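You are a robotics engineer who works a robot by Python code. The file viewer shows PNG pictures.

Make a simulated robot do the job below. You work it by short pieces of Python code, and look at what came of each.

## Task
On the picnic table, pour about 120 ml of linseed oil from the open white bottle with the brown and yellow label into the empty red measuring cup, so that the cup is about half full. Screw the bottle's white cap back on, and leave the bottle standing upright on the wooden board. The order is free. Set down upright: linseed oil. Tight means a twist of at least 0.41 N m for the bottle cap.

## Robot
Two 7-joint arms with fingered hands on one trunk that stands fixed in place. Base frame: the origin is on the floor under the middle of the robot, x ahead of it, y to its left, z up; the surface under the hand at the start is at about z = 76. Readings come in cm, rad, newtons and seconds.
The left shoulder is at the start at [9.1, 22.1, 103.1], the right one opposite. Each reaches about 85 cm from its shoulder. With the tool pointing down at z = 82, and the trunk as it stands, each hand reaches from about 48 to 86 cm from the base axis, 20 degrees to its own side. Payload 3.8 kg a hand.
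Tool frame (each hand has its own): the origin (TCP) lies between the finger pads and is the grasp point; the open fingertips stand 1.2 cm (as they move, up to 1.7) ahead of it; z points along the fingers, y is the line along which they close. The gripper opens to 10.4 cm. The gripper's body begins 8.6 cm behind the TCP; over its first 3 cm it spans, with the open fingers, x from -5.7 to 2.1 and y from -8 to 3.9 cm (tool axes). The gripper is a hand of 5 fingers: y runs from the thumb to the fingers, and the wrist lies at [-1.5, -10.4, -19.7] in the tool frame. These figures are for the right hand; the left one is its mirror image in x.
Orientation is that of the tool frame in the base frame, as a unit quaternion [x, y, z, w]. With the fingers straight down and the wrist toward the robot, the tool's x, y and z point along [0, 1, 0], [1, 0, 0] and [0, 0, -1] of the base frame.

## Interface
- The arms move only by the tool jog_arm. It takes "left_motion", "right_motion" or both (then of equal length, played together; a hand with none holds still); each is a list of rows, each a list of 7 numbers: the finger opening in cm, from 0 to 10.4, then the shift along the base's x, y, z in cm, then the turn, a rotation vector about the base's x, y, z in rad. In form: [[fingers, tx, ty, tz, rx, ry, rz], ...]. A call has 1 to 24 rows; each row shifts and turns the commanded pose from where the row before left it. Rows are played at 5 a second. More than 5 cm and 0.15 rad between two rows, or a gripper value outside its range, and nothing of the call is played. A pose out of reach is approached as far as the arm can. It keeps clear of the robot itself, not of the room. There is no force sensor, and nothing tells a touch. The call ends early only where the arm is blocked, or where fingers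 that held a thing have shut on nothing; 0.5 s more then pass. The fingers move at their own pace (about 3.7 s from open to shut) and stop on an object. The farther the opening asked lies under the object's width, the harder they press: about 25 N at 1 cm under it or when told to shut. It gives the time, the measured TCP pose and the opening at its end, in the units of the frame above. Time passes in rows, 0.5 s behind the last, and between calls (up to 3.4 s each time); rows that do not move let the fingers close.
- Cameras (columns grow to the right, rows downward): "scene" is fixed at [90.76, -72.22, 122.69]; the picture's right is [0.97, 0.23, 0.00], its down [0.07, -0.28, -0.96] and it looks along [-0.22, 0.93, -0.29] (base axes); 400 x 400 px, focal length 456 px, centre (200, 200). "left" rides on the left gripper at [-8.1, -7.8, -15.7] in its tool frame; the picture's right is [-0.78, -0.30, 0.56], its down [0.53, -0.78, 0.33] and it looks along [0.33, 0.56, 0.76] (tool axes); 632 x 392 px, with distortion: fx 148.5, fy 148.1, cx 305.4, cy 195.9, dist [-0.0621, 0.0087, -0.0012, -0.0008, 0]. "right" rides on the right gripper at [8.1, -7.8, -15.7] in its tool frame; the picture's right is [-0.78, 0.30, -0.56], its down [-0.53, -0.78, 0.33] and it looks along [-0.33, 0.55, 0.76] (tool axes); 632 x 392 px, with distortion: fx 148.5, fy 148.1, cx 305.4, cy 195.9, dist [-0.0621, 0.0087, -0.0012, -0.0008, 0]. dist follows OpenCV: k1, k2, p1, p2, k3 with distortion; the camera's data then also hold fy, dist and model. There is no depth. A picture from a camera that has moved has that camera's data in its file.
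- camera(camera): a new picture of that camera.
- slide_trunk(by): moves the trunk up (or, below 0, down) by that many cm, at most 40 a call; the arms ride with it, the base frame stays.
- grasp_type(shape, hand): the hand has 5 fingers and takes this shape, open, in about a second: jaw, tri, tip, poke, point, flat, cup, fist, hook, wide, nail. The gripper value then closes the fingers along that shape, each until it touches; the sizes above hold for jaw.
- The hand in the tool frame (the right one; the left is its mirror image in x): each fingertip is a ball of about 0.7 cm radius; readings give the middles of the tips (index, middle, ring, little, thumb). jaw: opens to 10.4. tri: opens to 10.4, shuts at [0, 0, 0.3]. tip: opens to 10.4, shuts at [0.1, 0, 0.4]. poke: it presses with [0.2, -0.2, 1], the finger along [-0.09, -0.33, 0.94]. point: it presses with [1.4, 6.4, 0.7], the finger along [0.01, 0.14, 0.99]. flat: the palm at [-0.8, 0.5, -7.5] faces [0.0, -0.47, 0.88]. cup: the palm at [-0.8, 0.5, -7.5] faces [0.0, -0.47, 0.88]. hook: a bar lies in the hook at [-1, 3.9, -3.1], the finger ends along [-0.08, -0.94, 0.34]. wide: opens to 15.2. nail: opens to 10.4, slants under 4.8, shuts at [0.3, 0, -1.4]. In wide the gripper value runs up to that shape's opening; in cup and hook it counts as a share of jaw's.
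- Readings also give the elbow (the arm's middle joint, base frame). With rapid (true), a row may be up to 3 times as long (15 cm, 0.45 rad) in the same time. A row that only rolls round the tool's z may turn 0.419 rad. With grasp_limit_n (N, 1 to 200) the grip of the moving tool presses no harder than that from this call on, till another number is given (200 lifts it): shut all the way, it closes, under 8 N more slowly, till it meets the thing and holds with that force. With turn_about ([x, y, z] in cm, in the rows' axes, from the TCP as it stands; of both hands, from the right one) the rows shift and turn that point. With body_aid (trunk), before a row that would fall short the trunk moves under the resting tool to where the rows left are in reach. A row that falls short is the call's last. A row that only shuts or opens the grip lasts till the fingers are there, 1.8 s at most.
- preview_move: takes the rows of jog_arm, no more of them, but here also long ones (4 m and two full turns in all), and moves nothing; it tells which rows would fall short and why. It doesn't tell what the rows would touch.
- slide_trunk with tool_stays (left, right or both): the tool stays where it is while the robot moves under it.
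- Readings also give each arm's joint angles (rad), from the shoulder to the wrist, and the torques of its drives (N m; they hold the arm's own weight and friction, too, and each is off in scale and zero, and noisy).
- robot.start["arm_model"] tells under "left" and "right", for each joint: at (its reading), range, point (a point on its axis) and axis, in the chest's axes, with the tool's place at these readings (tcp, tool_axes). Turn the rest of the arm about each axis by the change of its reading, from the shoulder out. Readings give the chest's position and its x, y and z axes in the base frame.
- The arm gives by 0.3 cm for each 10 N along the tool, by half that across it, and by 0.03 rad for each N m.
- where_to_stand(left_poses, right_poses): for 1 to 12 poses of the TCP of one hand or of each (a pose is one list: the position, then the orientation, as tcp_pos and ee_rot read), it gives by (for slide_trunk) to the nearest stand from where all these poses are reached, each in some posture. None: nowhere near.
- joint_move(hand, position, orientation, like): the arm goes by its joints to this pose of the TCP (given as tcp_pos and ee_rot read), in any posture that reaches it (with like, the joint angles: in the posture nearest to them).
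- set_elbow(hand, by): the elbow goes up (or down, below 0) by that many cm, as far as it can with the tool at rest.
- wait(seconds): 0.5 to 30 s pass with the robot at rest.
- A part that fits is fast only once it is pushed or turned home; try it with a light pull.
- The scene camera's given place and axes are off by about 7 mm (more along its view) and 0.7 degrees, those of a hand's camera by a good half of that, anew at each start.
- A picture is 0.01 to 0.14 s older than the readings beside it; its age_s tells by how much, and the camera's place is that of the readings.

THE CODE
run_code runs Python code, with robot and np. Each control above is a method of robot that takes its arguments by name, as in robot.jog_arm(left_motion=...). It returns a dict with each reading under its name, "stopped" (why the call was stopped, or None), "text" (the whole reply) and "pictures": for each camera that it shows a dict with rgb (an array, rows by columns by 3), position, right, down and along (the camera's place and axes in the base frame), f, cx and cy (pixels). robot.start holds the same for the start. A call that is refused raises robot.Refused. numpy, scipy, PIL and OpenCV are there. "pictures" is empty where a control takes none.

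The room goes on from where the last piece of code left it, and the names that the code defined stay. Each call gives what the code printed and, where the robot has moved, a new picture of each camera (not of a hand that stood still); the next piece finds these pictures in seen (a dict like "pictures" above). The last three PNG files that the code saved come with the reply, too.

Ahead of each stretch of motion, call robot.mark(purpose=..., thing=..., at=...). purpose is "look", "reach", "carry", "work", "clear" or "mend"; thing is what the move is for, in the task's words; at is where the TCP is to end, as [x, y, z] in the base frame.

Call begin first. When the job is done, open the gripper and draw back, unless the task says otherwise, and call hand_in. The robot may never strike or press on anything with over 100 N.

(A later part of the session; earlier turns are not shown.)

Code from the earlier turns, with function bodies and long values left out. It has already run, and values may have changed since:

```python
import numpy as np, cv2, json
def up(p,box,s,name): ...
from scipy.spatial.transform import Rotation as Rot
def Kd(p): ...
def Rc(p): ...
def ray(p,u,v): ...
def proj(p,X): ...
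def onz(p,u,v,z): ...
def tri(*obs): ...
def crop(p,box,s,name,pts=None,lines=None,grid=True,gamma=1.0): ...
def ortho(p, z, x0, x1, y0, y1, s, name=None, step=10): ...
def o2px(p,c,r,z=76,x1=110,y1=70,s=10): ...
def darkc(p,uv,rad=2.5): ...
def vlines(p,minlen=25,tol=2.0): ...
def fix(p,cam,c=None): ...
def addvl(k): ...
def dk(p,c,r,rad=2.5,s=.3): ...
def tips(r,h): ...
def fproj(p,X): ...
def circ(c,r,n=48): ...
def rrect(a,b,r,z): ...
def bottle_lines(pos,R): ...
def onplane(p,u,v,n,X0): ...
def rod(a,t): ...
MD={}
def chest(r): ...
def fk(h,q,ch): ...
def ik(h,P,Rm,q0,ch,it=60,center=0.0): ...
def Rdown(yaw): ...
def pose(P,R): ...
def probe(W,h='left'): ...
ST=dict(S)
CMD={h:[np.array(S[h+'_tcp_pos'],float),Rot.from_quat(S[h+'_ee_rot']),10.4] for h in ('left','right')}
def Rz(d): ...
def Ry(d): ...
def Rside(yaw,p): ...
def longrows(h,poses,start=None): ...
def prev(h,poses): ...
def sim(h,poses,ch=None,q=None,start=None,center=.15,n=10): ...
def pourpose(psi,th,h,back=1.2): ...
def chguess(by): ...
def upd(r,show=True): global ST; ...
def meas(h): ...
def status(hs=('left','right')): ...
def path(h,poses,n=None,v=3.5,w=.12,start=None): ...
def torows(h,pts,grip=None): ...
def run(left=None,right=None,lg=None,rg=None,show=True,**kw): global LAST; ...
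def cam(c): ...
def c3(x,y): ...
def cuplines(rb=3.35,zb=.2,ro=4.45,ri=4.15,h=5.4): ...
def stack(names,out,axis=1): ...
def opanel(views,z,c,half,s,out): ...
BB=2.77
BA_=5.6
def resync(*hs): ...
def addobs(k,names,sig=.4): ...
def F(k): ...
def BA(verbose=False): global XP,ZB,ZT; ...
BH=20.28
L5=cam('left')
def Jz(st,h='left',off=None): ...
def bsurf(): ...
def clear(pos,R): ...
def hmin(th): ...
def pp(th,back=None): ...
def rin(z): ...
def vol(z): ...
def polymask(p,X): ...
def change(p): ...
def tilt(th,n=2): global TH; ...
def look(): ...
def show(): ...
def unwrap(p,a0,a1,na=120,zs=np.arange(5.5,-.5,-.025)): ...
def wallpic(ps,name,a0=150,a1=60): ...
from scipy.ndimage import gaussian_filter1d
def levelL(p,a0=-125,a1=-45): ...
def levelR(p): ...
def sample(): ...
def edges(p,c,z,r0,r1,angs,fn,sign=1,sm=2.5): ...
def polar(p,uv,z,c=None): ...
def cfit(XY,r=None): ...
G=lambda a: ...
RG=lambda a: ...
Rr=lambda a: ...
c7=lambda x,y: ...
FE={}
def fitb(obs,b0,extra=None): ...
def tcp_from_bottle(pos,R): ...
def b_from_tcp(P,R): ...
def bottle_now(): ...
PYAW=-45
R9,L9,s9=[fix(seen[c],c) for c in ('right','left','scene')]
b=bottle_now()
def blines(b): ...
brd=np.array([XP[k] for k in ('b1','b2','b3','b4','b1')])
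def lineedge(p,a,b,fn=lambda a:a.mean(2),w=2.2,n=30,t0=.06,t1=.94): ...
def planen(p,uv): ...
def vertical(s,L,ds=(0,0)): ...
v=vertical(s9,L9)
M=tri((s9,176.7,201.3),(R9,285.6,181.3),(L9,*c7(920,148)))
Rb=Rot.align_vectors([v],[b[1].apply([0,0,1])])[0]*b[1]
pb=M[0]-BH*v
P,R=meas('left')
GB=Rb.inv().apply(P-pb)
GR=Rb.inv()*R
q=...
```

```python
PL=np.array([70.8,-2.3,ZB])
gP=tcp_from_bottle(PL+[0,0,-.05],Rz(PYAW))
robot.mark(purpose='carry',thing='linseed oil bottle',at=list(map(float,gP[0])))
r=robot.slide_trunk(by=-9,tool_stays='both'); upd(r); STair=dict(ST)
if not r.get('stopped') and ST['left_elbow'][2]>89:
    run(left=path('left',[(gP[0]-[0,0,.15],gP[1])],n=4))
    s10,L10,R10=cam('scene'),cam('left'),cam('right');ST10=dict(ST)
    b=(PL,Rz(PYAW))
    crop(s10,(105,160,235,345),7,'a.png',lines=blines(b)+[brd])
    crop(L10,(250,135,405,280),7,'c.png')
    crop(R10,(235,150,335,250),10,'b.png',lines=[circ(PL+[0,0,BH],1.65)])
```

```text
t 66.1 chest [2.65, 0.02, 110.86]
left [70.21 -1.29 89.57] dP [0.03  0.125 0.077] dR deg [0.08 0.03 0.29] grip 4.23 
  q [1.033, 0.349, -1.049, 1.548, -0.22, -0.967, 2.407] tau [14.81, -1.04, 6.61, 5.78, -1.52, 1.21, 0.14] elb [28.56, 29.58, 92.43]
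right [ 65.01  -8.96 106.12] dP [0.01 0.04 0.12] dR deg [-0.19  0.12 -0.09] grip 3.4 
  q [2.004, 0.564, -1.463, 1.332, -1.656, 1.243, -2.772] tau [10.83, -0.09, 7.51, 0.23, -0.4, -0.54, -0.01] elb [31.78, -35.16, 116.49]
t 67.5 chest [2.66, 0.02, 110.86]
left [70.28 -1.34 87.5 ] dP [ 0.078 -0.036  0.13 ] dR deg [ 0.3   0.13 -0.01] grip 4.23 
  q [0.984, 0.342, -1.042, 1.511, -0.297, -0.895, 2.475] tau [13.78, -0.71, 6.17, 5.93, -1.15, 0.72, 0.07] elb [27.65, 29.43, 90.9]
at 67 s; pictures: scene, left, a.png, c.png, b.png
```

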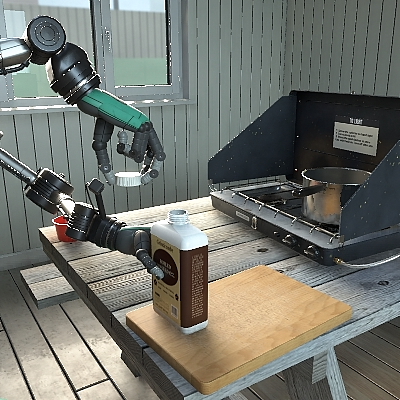

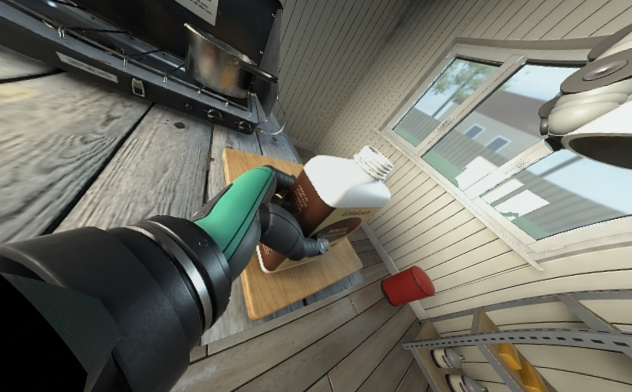

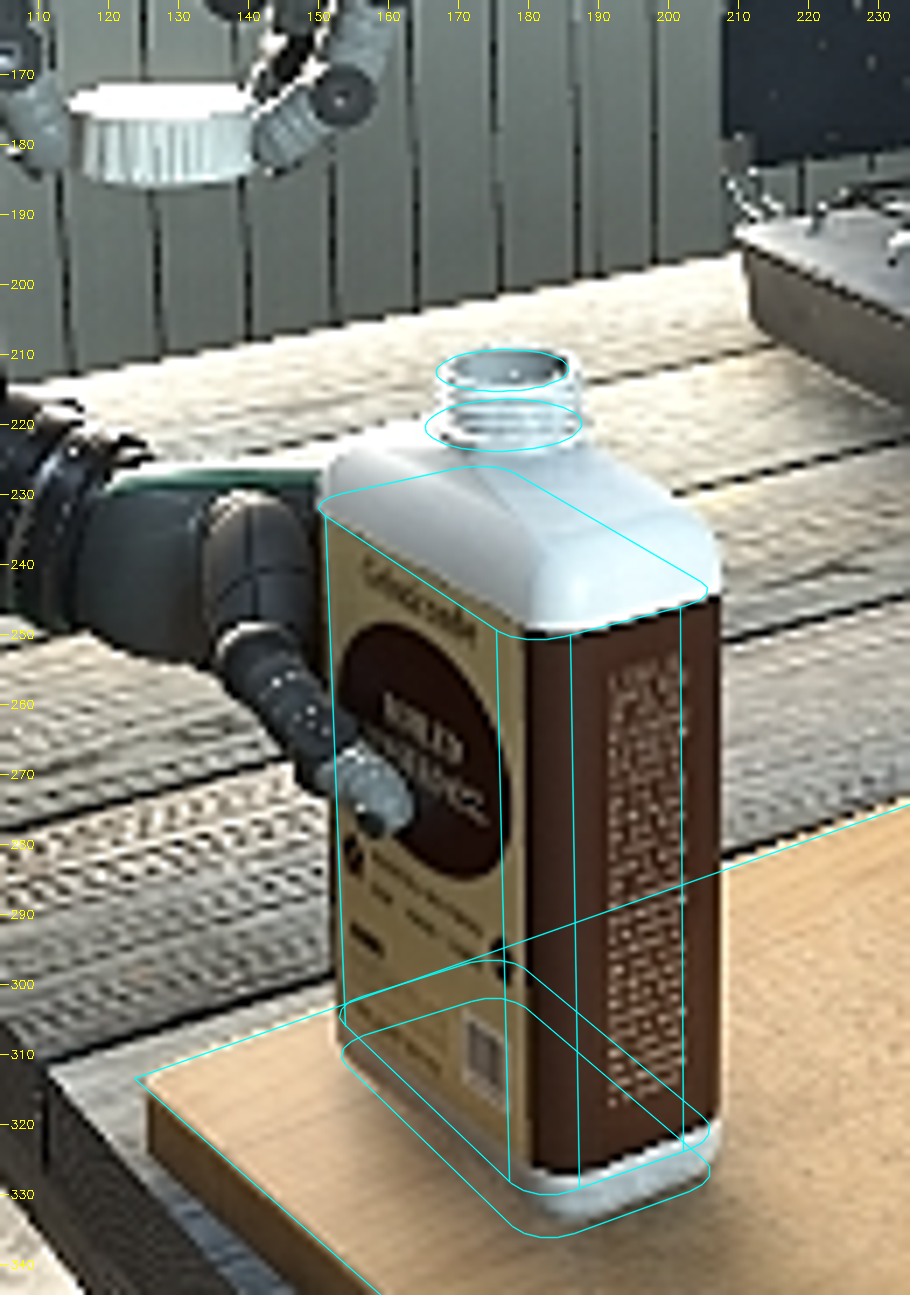

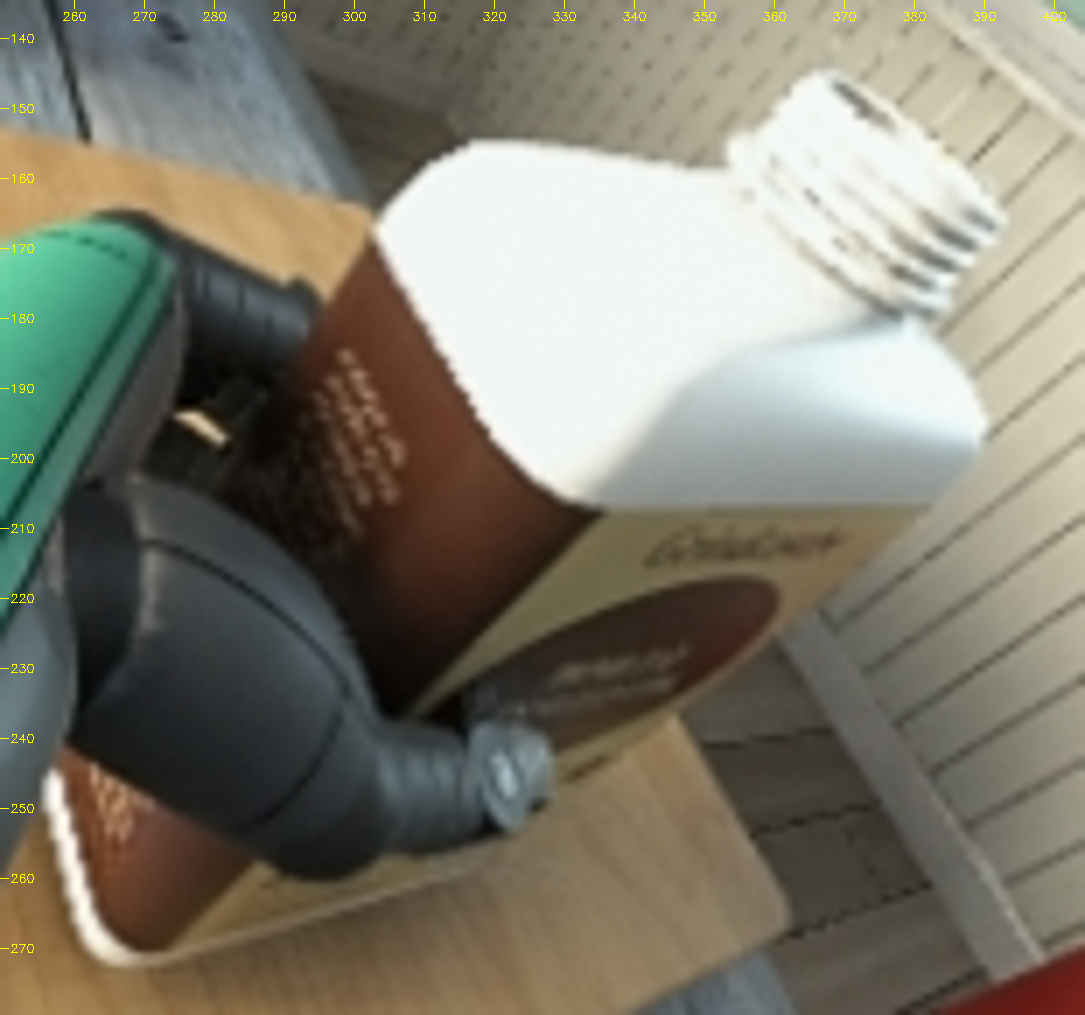

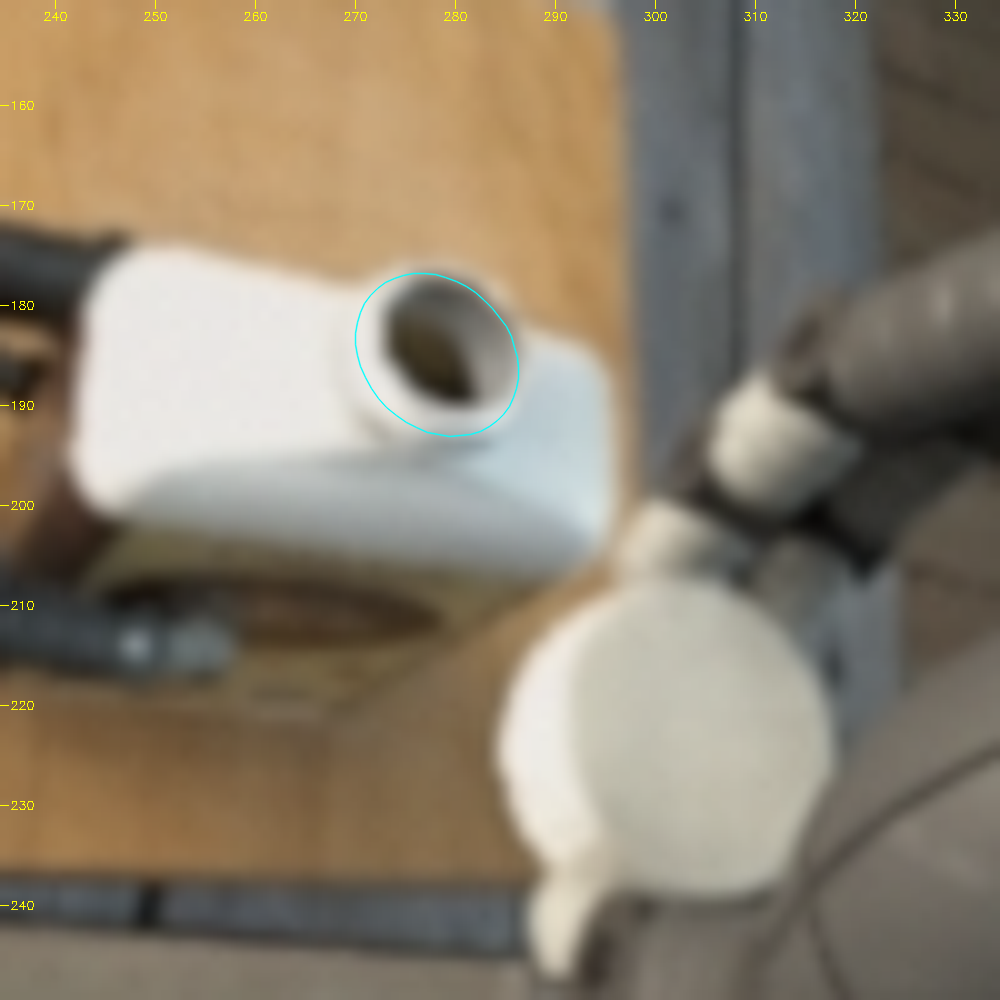

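```python
v=vertical(s10,L10,(.5,10))
M=tri((s10,177.3,212.2),(R10,279.2,183.8),(L10,*c7(916,143)));print('mouth',M)
MO=M[0]; CO=np.array([.1,.1,0])
def cappose(z,yaw,c=None): 
    c=MO if c is None else c; R=Rdown(yaw); return np.array([c[0],c[1],z])-R.apply(CO),R
prev('right',[cappose(100.7,25)]+[cappose(99,y) for y in (25,28,31,34,37,40,43)])
prev('right',[cappose(100.7,25)]+[cappose(99,y) for y in (0,-30,-35,-40,-45,-50,-55)])
_=sim('right',[cappose(100.7,28)]+[cappose(99,y) for y in (28,0,-30,-40,-45)],center=0)
```

```text
tilt deg [0.534 0.225] res [-0.329 -0.319  0.023] [-0.903  0.249 -0.329]
mouth (array([71.003, -2.294, 98.548]), [0.02, 0.09, 0.08])
right hand would fall short: row 6, 7, 8 (row 6: joint 7 at its end (1 is at the shoulder); short by 0.1 cm and 0.105 rad; another posture of the arm reaches the last pose; with body_aid the robot looks for a place from which the rows are in reach)
right fingertips at the last pose, as now bent (base frame): [[72.1, -0.2, 98.6], [73.4, -1.4, 98.7], [72.3, -4.6, 105.6], [73.0, -5.5, 106.1], [69.2, -4.1, 98.7]]
right hand would fall short: row 7, 8 (row 7: joint 2 at its end (1 is at the shoulder); short by 0.1 cm and 0.052 rad; no clear posture reaches the last pose from here; it does with the tool turned by [0.297, -0.436, 0.0] rad about the base axes; with body_aid the robot looks for a place from which the rows are in reach)
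right fingertips at the last pose, as now bent (base frame): [[72.8, -3.8, 98.6], [71.5, -4.9, 98.7], [68.5, -3.3, 105.6], [67.4, -3.9, 106.1], [69.4, -0.3, 98.7]]
[ 71.   -2.4 100.7] q [ 1.91  0.24 -1.48  0.9  -1.66  1.12 -2.95] err 0.001 marg 0.06 elb [ 35. -26. 114.] wr [ 62.  -9. 120.] d 58.4
[71.  -2.4 99. ] q [ 1.88  0.26 -1.49  0.93 -1.67  1.09 -2.93] err 0.000 marg 0.06 elb [ 35. -27. 114.] wr [ 62.  -9. 119.] d 58.1
[70.9 -2.4 99. ] q [ 1.95  0.19 -1.63  0.98 -1.88  1.21 -2.29] err 0.000 marg 0.14 elb [ 35. -25. 115.] wr [ 60.  -4. 119.] d 57.6
[70.9 -2.3 99. ] q [ 1.98 -0.02 -1.7   0.73 -1.95  1.45 -1.85] err 0.001 marg 0.38 elb [ 35. -18. 116.] wr [ 61.   2. 119.] d 60.1
[70.9 -2.3 99. ] q [ 1.96 -0.16 -1.72  0.51 -1.95  1.52 -1.79] err 0.000 marg 0.25 elb [ 34. -15. 115.] wr [ 62.   3. 119.] d 61.5
[70.9 -2.3 99. ] q [ 1.94 -0.3  -1.72  0.26 -1.96  1.52 -1.82] err 0.001 marg 0.10 elb [ 33. -11. 114.] wr [ 62.   4. 119.] d 62.2
at 67 s; pictures: scene
```

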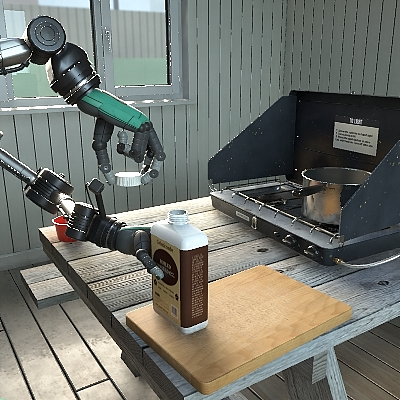

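```python
Y0,Y1=30,-38
pt=path('right',[([70,-3.6,103.3],Rdown(28)),cappose(100.55,Y0)],n=7)
pl_=path('left',[(CMD['left'][0]-[0,0,.15],CMD['left'][1])],n=7)
t=robot.preview_move(left_motion=torows('left',pl_),right_motion=torows('right',pt))['text'];print(t)
robot.mark(purpose='carry',thing="the bottle's white cap",at=list(map(float,cappose(99.2,Y0)[0])))
if 'short' not in t: run(left=pl_,right=pt)
def capl():
    P,R=meas('right'); return [P+R.apply(circ(CO+[0,0,z],2.0)) for z in (-.12,1.33)]
def view3(lines=True):
    global sN,LN,RN
    sN,LN,RN=cam('scene'),cam('left'),cam('right'); ls=capl()+[circ(MO,1.65)] if lines else None
    crop(sN,(145,180,210,235),14,'a.png',lines=ls);crop(LN,(335,110,425,195),10,'b.png',lines=ls,gamma=1.5);crop(RN,(265,185,335,255),10,'c.png',lines=ls)
view3()
```

```text
every row is in reach
left fingertips at the last pose, as now bent (base frame): [[72.7, 0.3, 87.8], [72.3, 0.7, 86.1], [71.5, 1.4, 84.8], [70.3, 2.5, 84.0], [68.0, -4.0, 87.2]]
right fingertips at the last pose, as now bent (base frame): [[72.6, -0.5, 100.2], [73.5, -2.0, 100.3], [71.7, -4.8, 107.2], [72.2, -5.9, 107.7], [68.8, -3.6, 100.3]]
t 69.2 chest [2.6, 0.01, 110.86]
left [70.13 -1.36 87.52] dP [-0.072 -0.056  0.3  ] dR deg [ 0.45  0.06 -0.04] grip 4.25 
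  q [0.983, 0.342, -1.042, 1.51, -0.3, -0.895, 2.477] tau [12.08, 0.21, 4.77, 4.24, -0.69, 0.26, -0.02] elb [27.65, 29.43, 90.9]
right [ 70.9   -2.38 100.65] dP [-0.066  0.051  0.1  ] dR deg [0.06 0.1  0.16] grip 3.42 
  q [1.897, 0.244, -1.466, 0.892, -1.642, 1.117, -2.997] tau [12.56, 1.0, 6.04, 0.74, -0.23, -0.78, 0.0] elb [35.09, -26.59, 114.03]
at 69 s; pictures: scene, right, a.png, b.png, c.png
```

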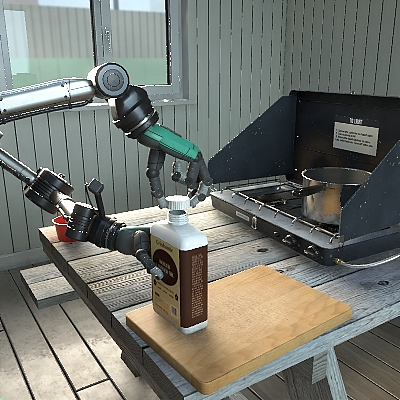

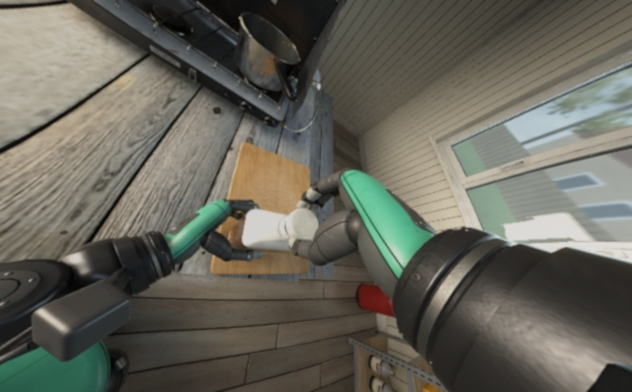

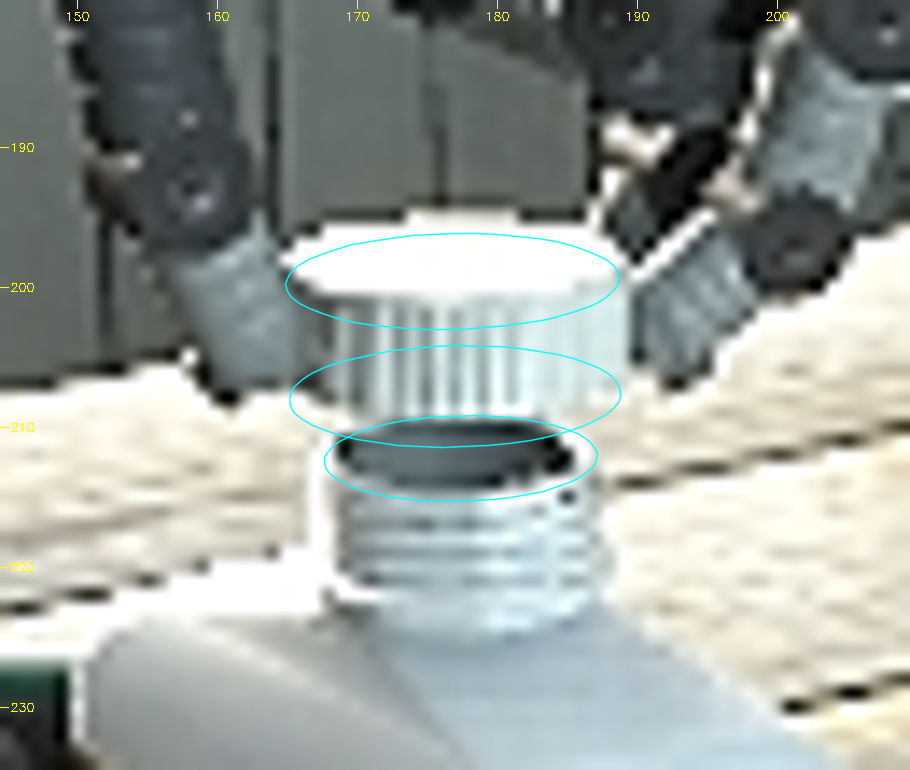

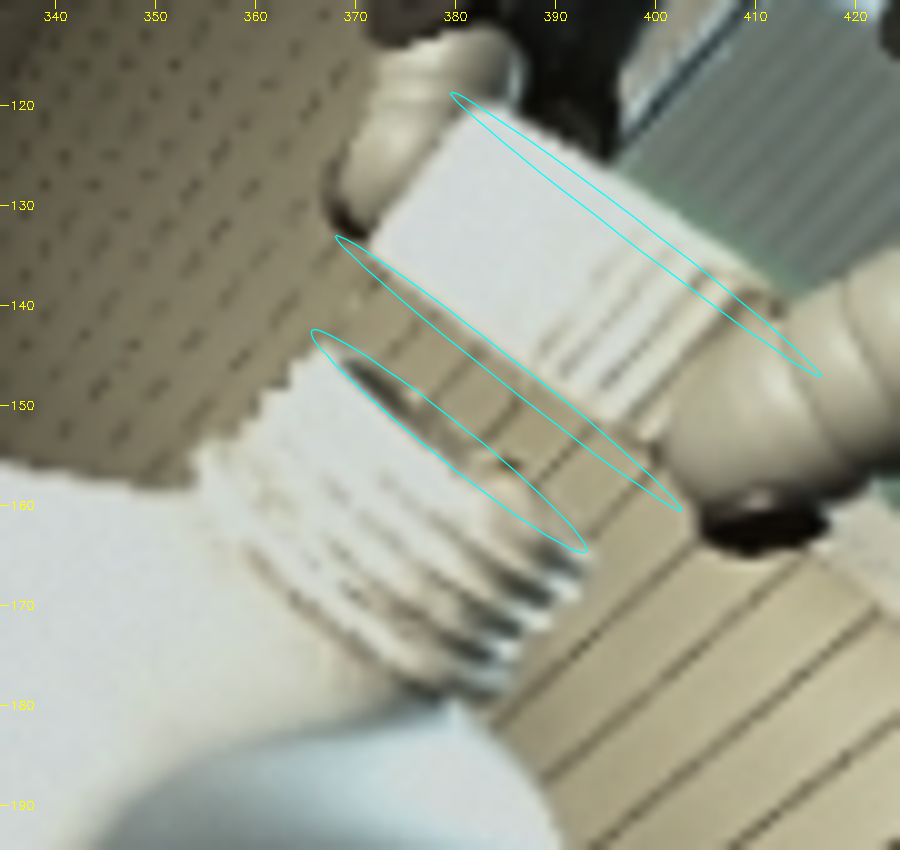

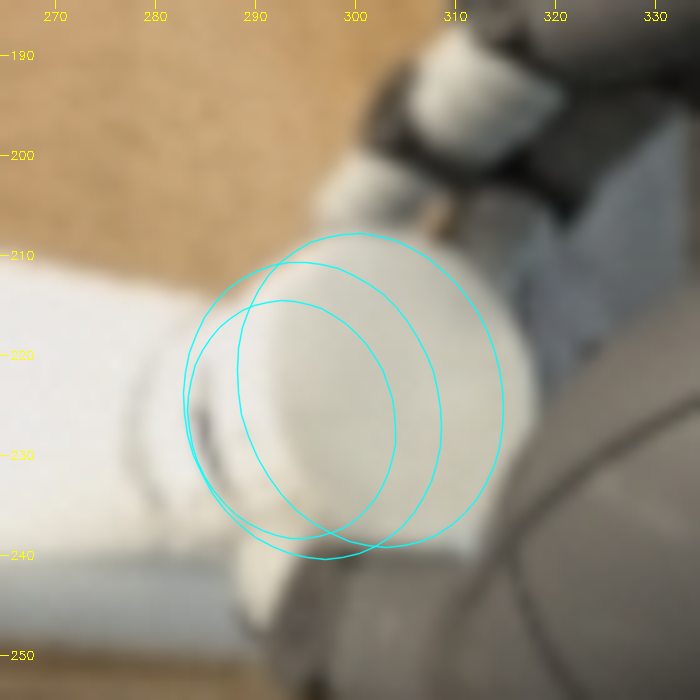

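```python
STh=dict(ST)
MO=np.array([70.99,-2.33,98.55])
Pc,Rc_=CMD['right'][:2]
capbot=MO+[.04,-.18,1.0]; ax=np.array([np.cos(np.radians(78))*np.sin(np.radians(4)),np.sin(np.radians(78))*np.sin(np.radians(4)),np.cos(np.radians(4))])
CB=Rc_.inv().apply(capbot-Pc); Rlev=Rot.align_vectors([[0,0,1]],[ax])[0]*Rc_; print(CB)
def cap1(depth,yaw):
    R=Rz(yaw-30)*Rlev; return MO-[0,0,depth]-R.apply(CB),R
pt=[cap1(-.6,27),cap1(-.25,26),cap1(.1,26),cap1(.5,26),cap1(.8,26),cap1(1.0,26)]
t=robot.preview_move(right_motion=torows('right',pt))['text'];print(t)
robot.mark(purpose='carry',thing="the bottle's white cap",at=list(map(float,pt[-1][0])))
if 'short' not in t: run(right=pt); print(ST['right_fingertips']); status(('left',))
view3(False)
```

```text
[-0.101  0.016  1.   ]
every row is in reach
right fingertips at the last pose, as now bent (base frame): [[72.7, -0.5, 98.3], [73.5, -2.0, 98.4], [71.4, -5.2, 105.0], [71.8, -6.4, 105.5], [68.7, -3.3, 98.2]]
t 70.6 chest [2.63, -0.14, 110.88]
right [70.71 -2.34 98.86] dP [-0.203 -0.026  0.308] dR deg [ 0.26 -0.11  0.09] grip 3.42 
  q [1.859, 0.318, -1.482, 1.019, -1.693, 1.035, -2.845] tau [10.94, 0.17, 5.97, 1.05, -0.16, -0.49, -0.03] elb [34.84, -28.64, 113.16]
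[[0.79, 2.46, 0.37], [-0.9, 2.44, 0.35], [-2.49, -0.5, -6.59], [-3.67, -0.59, -7.09], [0.03, -2.42, 0.37]]
t 70.6 chest [2.63, -0.14, 110.88]
left [70.13 -1.37 87.49] dP [-0.072 -0.066  0.27 ] dR deg [ 0.36  0.1  -0.1 ] grip 4.27 
  q [0.983, 0.342, -1.042, 1.508, -0.3, -0.895, 2.477] tau [12.07, -0.67, 4.59, 4.39, -0.78, 0.59, 0.0] elb [27.65, 29.43, 90.9]
at 71 s; pictures: scene, right, a.png, b.png, c.png
```

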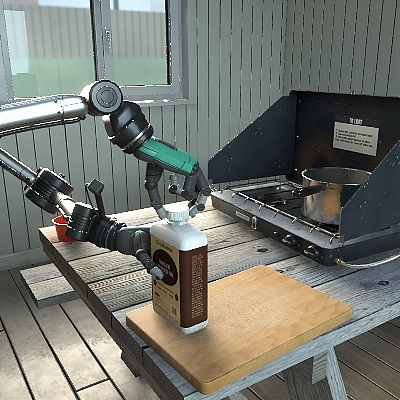

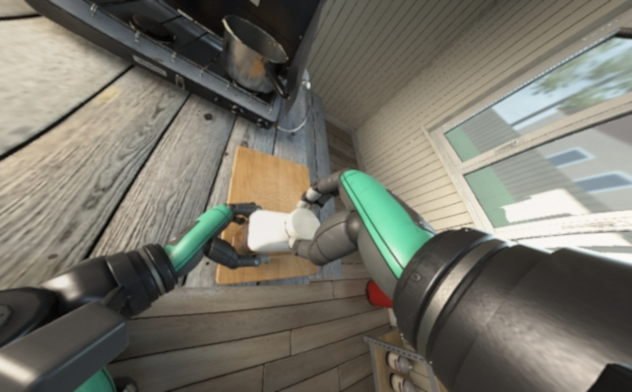

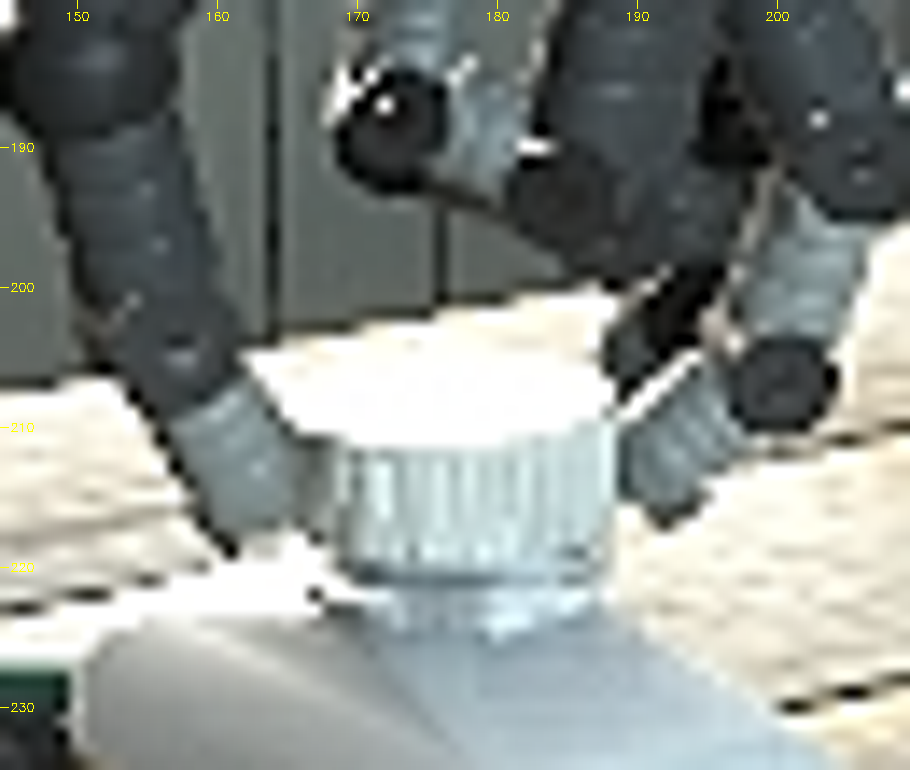

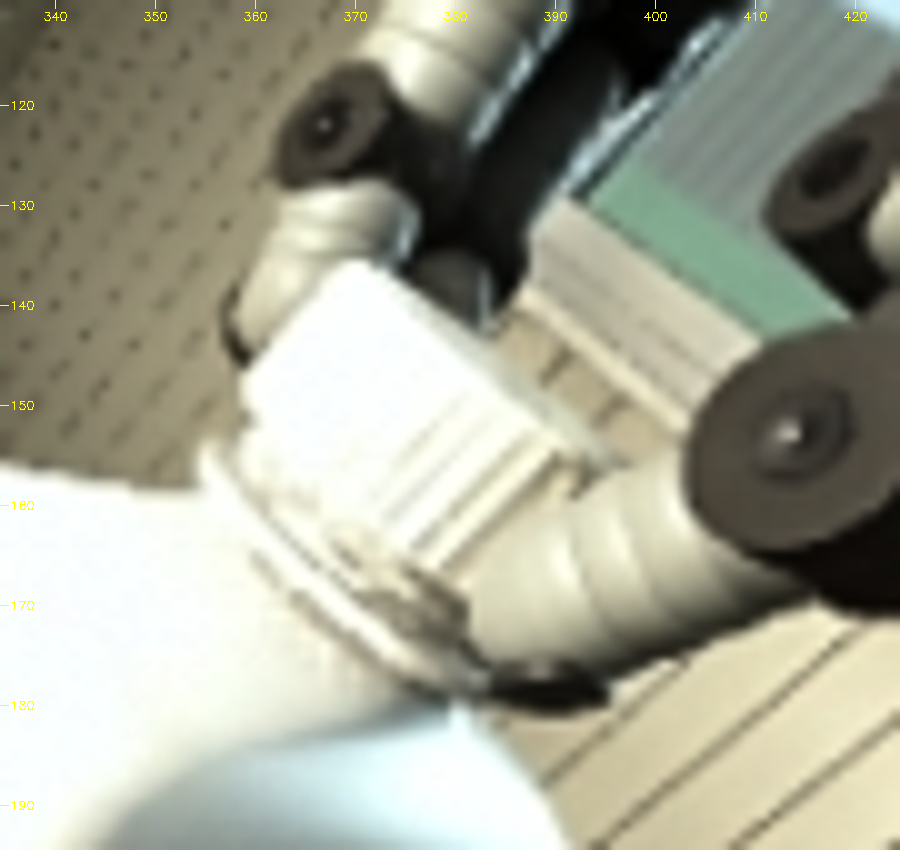

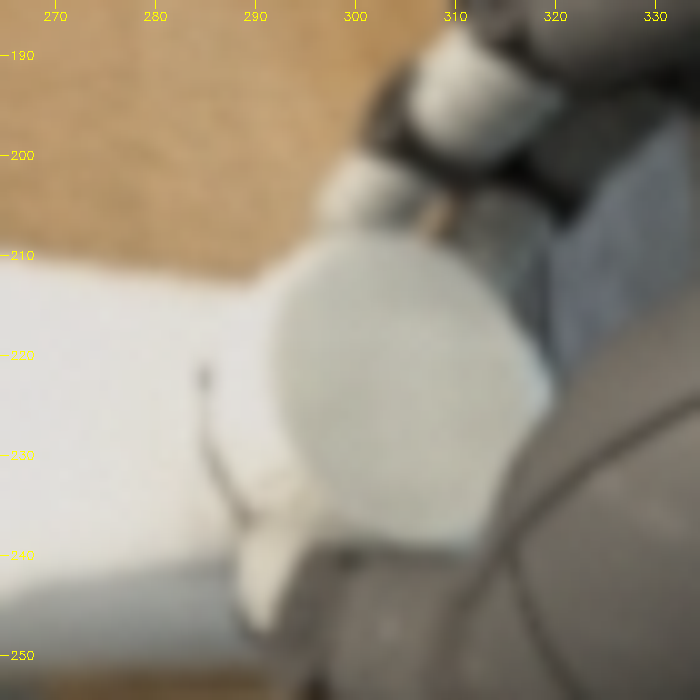

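```python
def ease(n):
    k=np.arange(n)+.5; ramp=min(1.5,n/2); sp=np.minimum(1,np.minimum(k,n-k)/ramp); return np.cumsum(sp)/sp.sum()
TURN=[(0,sN,LN,dict(ST))]
pt=[cap1(1.0+.15*s,26+(-40-26)*s) for s in ease(9)]
t=robot.preview_move(right_motion=torows('right',pt))['text'];print(t)
robot.mark(purpose='work',thing="screw the bottle's white cap on",at=list(map(float,pt[-1][0])))
if 'short' not in t: run(right=pt); print(ST['right_fingertips']); status(('left',))
view3(False);TURN.append((66,sN,LN,dict(ST)))
```

```text
every row is in reach
right fingertips at the last pose, as now bent (base frame): [[73.3, -3.2, 98.2], [72.3, -4.5, 98.2], [68.5, -3.9, 104.9], [67.6, -4.8, 105.3], [69.1, -0.7, 98.0]]
t 72.7 chest [2.63, -0.13, 110.88]
right [70.7  -2.43 98.77] dP [-0.274 -0.177  0.368] dR deg [ 0.16 -0.01 -0.04] grip 3.41 
  q [1.96, -0.051, -1.696, 0.728, -2.023, 1.508, -1.649] tau [10.25, 1.35, 3.33, 0.01, -0.21, 0.51, -0.08] elb [35.0, -17.84, 115.35]
[[0.86, 2.4, 0.42], [-0.91, 2.49, 0.45], [-2.49, -0.5, -6.59], [-3.67, -0.59, -7.09], [0.03, -2.42, 0.37]]
t 72.7 chest [2.63, -0.13, 110.88]
left [70.11 -1.39 87.52] dP [-0.092 -0.086  0.3  ] dR deg [ 0.31  0.06 -0.29] grip 4.27 
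  q [0.981, 0.342, -1.042, 1.51, -0.3, -0.894, 2.477] tau [11.96, 0.2, 4.93, 4.19, -0.69, 0.37, -0.06] elb [27.65, 29.43, 90.9]
at 73 s; pictures: scene, right, a.png, b.png, c.png
```

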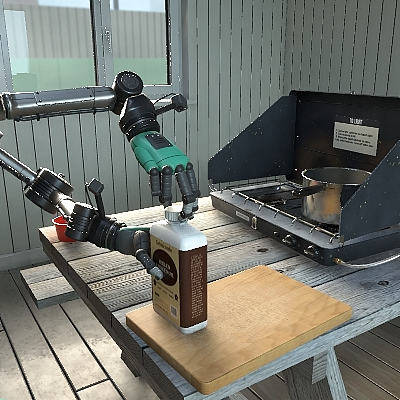

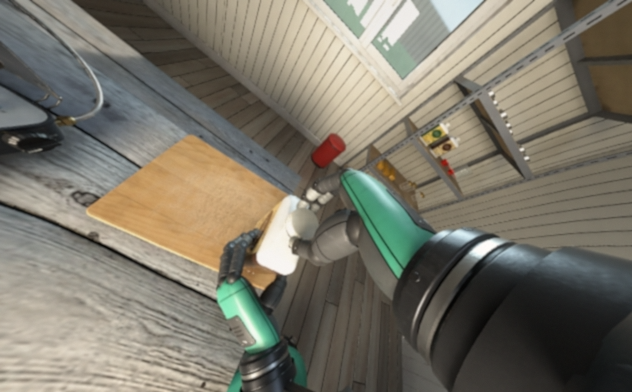

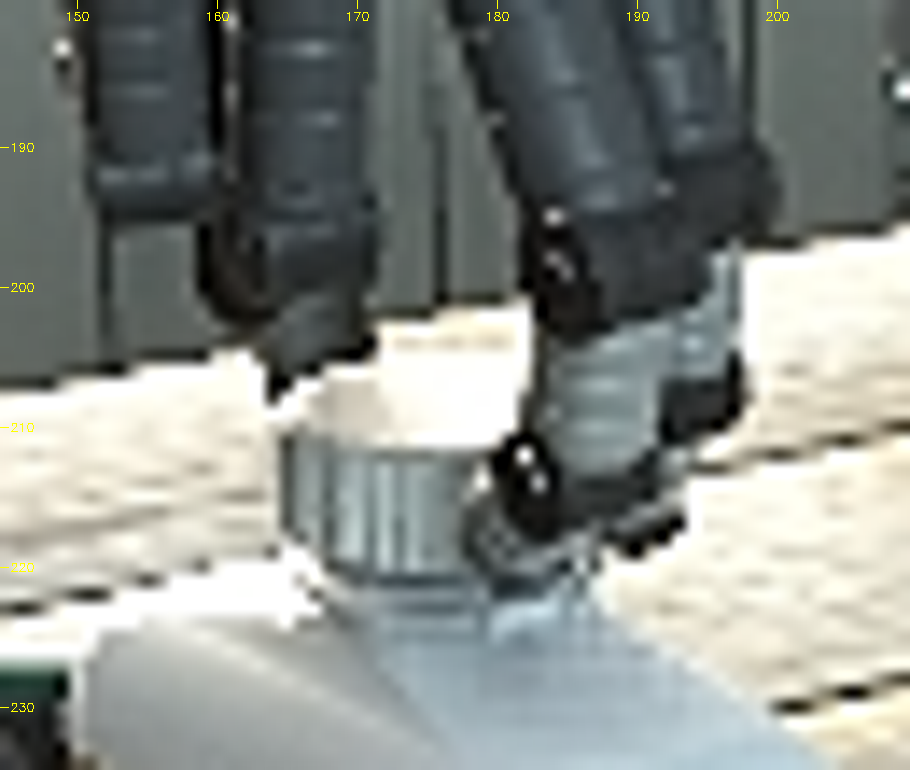

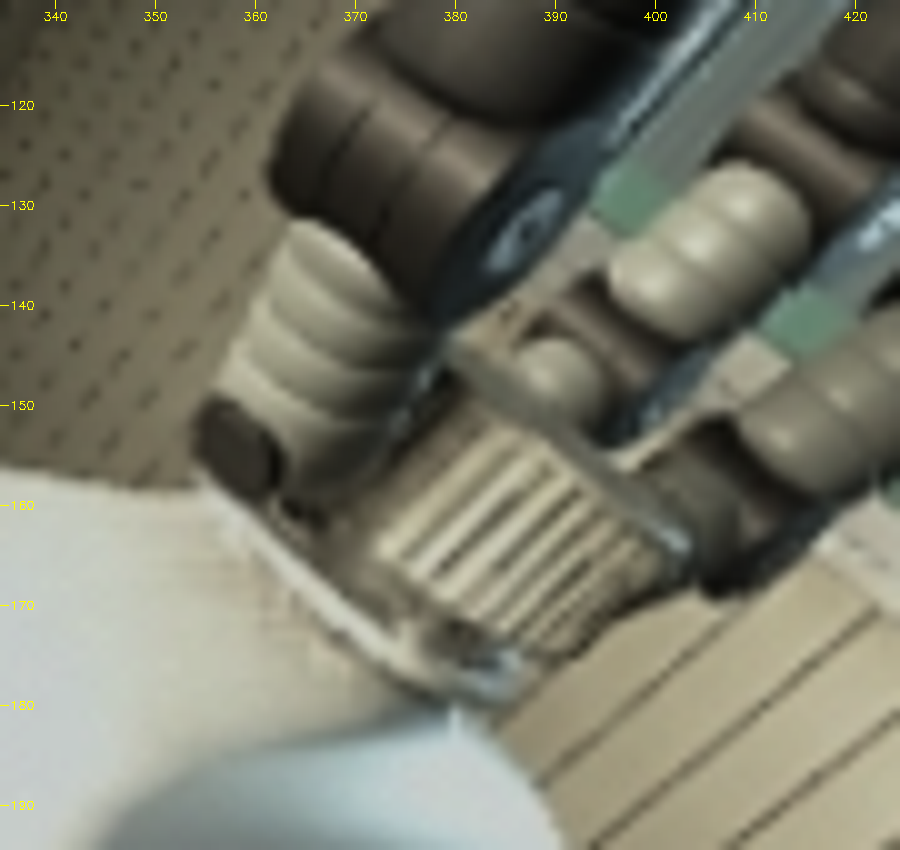

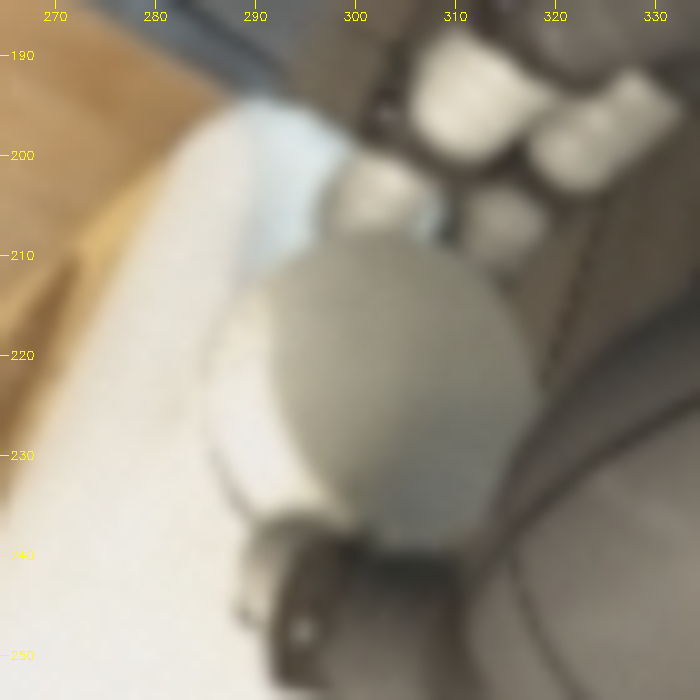

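```python
CO=np.array([0,0.,0]); MO=np.array([70.97,-2.33,98.55])
OP=5.2
p0=(CMD['right'][0]+[0,0,.25],CMD['right'][1])
pt=[p0]+path('right',[cappose(98.72,29)],n=11,start=p0)
t=robot.preview_move(right_motion=torows('right',pt,OP))['text'];print(t)
robot.mark(purpose='work',thing="screw the bottle's white cap on",at=list(map(float,pt[-1][0])))
if 'short' not in t: run(right=[p0]+pt,rg=[3.0]+[OP]*len(pt)); print(ST['right_fingertips']); status(('left',))
view3(False);TURN.append((66,sN,LN,dict(ST)))
```

```text
every row is in reach
right fingertips at the last pose, as now bent (base frame): [[72.6, -0.4, 98.4], [73.5, -1.9, 98.4], [71.7, -4.8, 105.4], [72.2, -5.9, 105.9], [68.8, -3.5, 98.5]]
t 77.2 chest [2.66, -0.11, 110.88]
right [70.86 -2.19 98.85] dP [-0.11  0.14  0.13] dR deg [ 0.06  0.1  -0.18] grip 5.13 
  q [1.873, 0.257, -1.485, 0.927, -1.672, 1.086, -2.95] tau [12.66, 1.11, 6.2, 1.09, -0.18, -0.55, 0.01] elb [35.52, -26.74, 113.45]
[[0.84, 3.34, 0.46], [-0.89, 3.29, 0.35], [-2.52, -0.71, -5.47], [-3.66, -0.85, -6.22], [0.03, -3.39, 0.3]]
t 77.2 chest [2.66, -0.11, 110.88]
left [70.13 -1.37 87.51] dP [-0.072 -0.066  0.29 ] dR deg [ 0.42  0.25 -0.08] grip 4.22 
  q [0.981, 0.342, -1.04, 1.51, -0.298, -0.895, 2.475] tau [11.52, 0.46, 5.02, 4.42, -0.58, 0.3, -0.07] elb [27.65, 29.43, 90.9]
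at 77 s; pictures: scene, right, a.png, b.png, c.png
```

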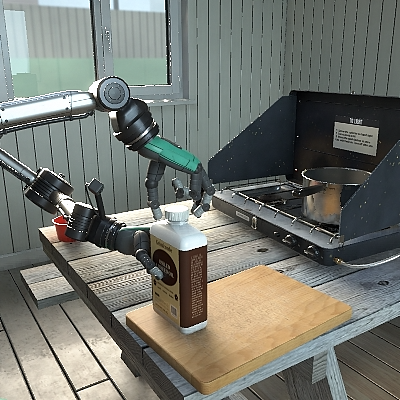

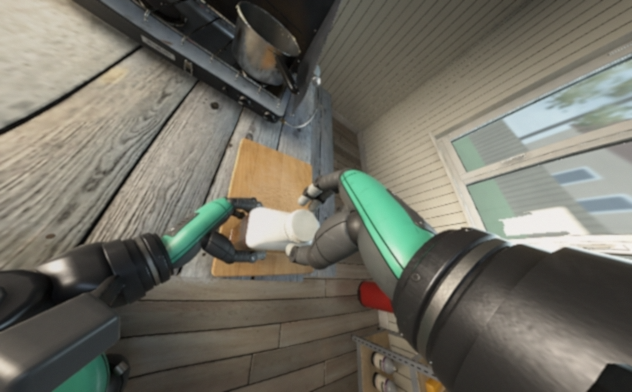

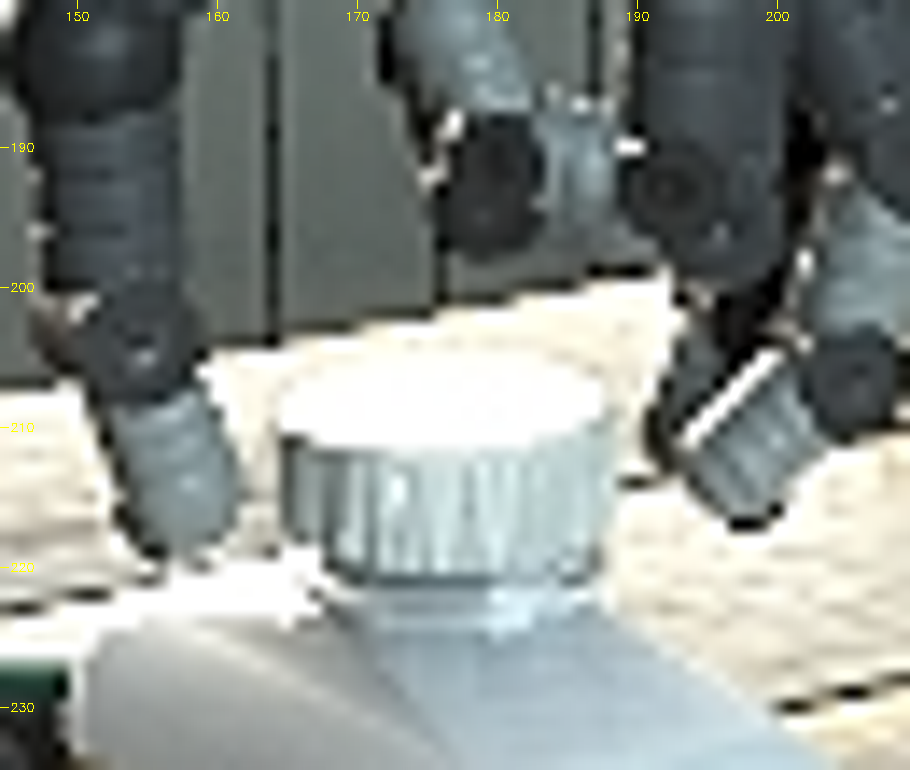

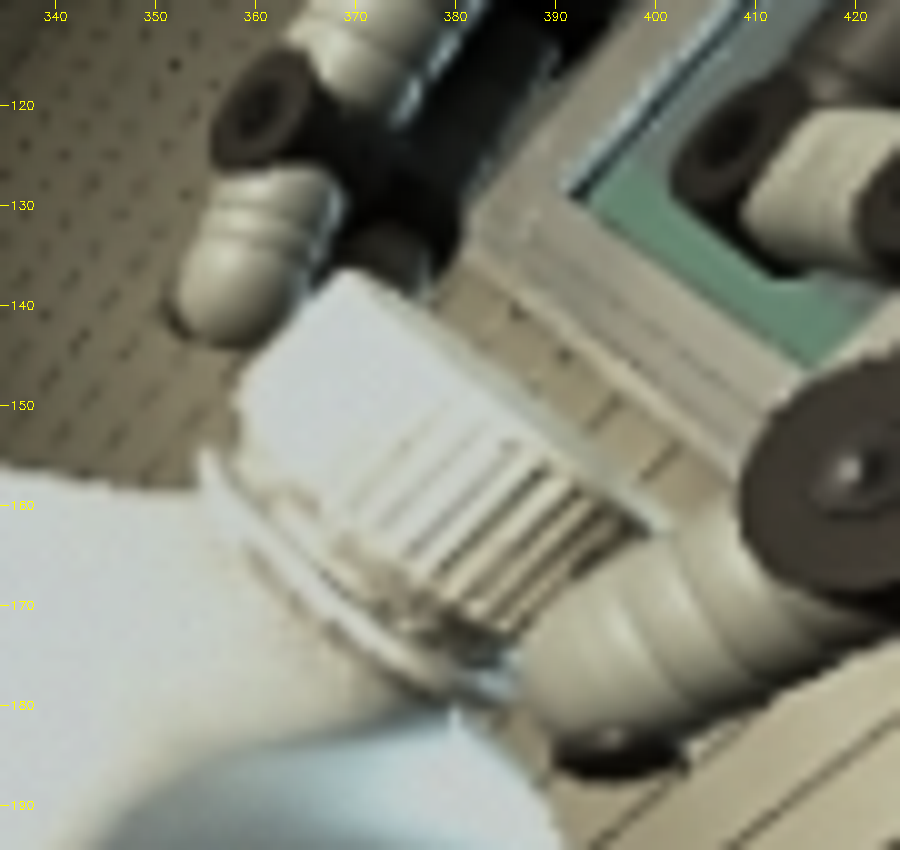

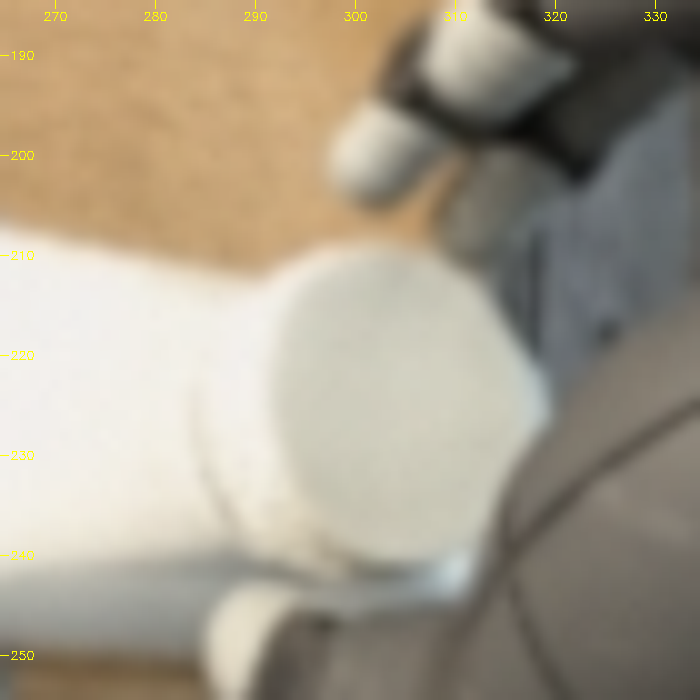

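```python
MO=np.array([70.87,-2.36,98.55]);ZC=98.72;Y0,Y1=29,-37;TOT=66;GC=2.8
def tz(st,h):
    p,R,pts,axs=fk(h,st[h+'_joint angles'],chest(st)); a=np.linalg.solve(axs[4:].T,[0,0,1]); return float(a@np.array(st[h+'_joint torques'])[4:])
def report():
    for h in ('right','left'):
        P,R=meas(h); print(h,'tz %.2f'%tz(ST,h),'dP',np.round(P-CMD[h][0],2),'dR',np.round(np.degrees((R*CMD[h][1].inv()).as_rotvec()),2),ST[h+'_joint torques'],ST[h+'_grip_width'])
    f=ST['right_fingertips'];print('  tips',f[0],f[1],f[4],'t',ST['time'])
def stroke(ya=Y0,yb=Y1,close=True,n=9,dz=.12):
    global ZC,TOT
    pt=([cappose(ZC,ya)]*2 if close else [])+[cappose(ZC-dz*s,ya+(yb-ya)*s) for s in ease(n)]
    if close and np.allclose(pt[0][0],CMD['right'][0]): pt=pt[1:]
    t=robot.preview_move(right_motion=torows('right',pt))['text']
    assert 'short' not in t,t
    run(right=pt,rg=GC,show=False); ZC-=dz; TOT+=ya-yb; print('turned',TOT); report()
def back(yb=Y0,n=9):
    global ZC
    ya=np.degrees((CMD['right'][1]*Rdown(0).inv()).as_rotvec()[2])
    pt=[tuple(CMD['right'][:2])]+[cappose(ZC+.06*s,ya+(yb-ya)*s) for s in ease(n)]
    run(right=pt,rg=OP,show=False); ZC+=.06; print('back');report()
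robot.mark(purpose='work',thing="screw the bottle's white cap on",at=[70.87,-2.36,98.6])
stroke()
if abs(tz(ST,'right'))<.35:
    back(); TURN.append((TOT,cam('scene'),cam('left'),dict(ST))); stroke()
view3(False);TURN.append((TOT,sN,LN,dict(ST)))
```

```text
turned 132
right tz -0.45 dP [-0.18 -0.03  0.  ] dR [ 0.05 -0.36  0.08] [11.69, 2.04, 2.28, -0.79, -0.56, 0.77, -0.1] 3.42
left tz 0.47 dP [-0.1   0.02  0.19] dR [ 0.41  0.29 -0.29] [11.57, 0.93, 5.27, 3.23, -0.72, -0.19, -0.05] 4.28
  tips [0.84, 2.37, 0.37] [-0.8, 2.51, 0.4] [0.03, -2.37, 0.34] t 79.9
at 80 s; pictures: scene, right, a.png, b.png, c.png
```

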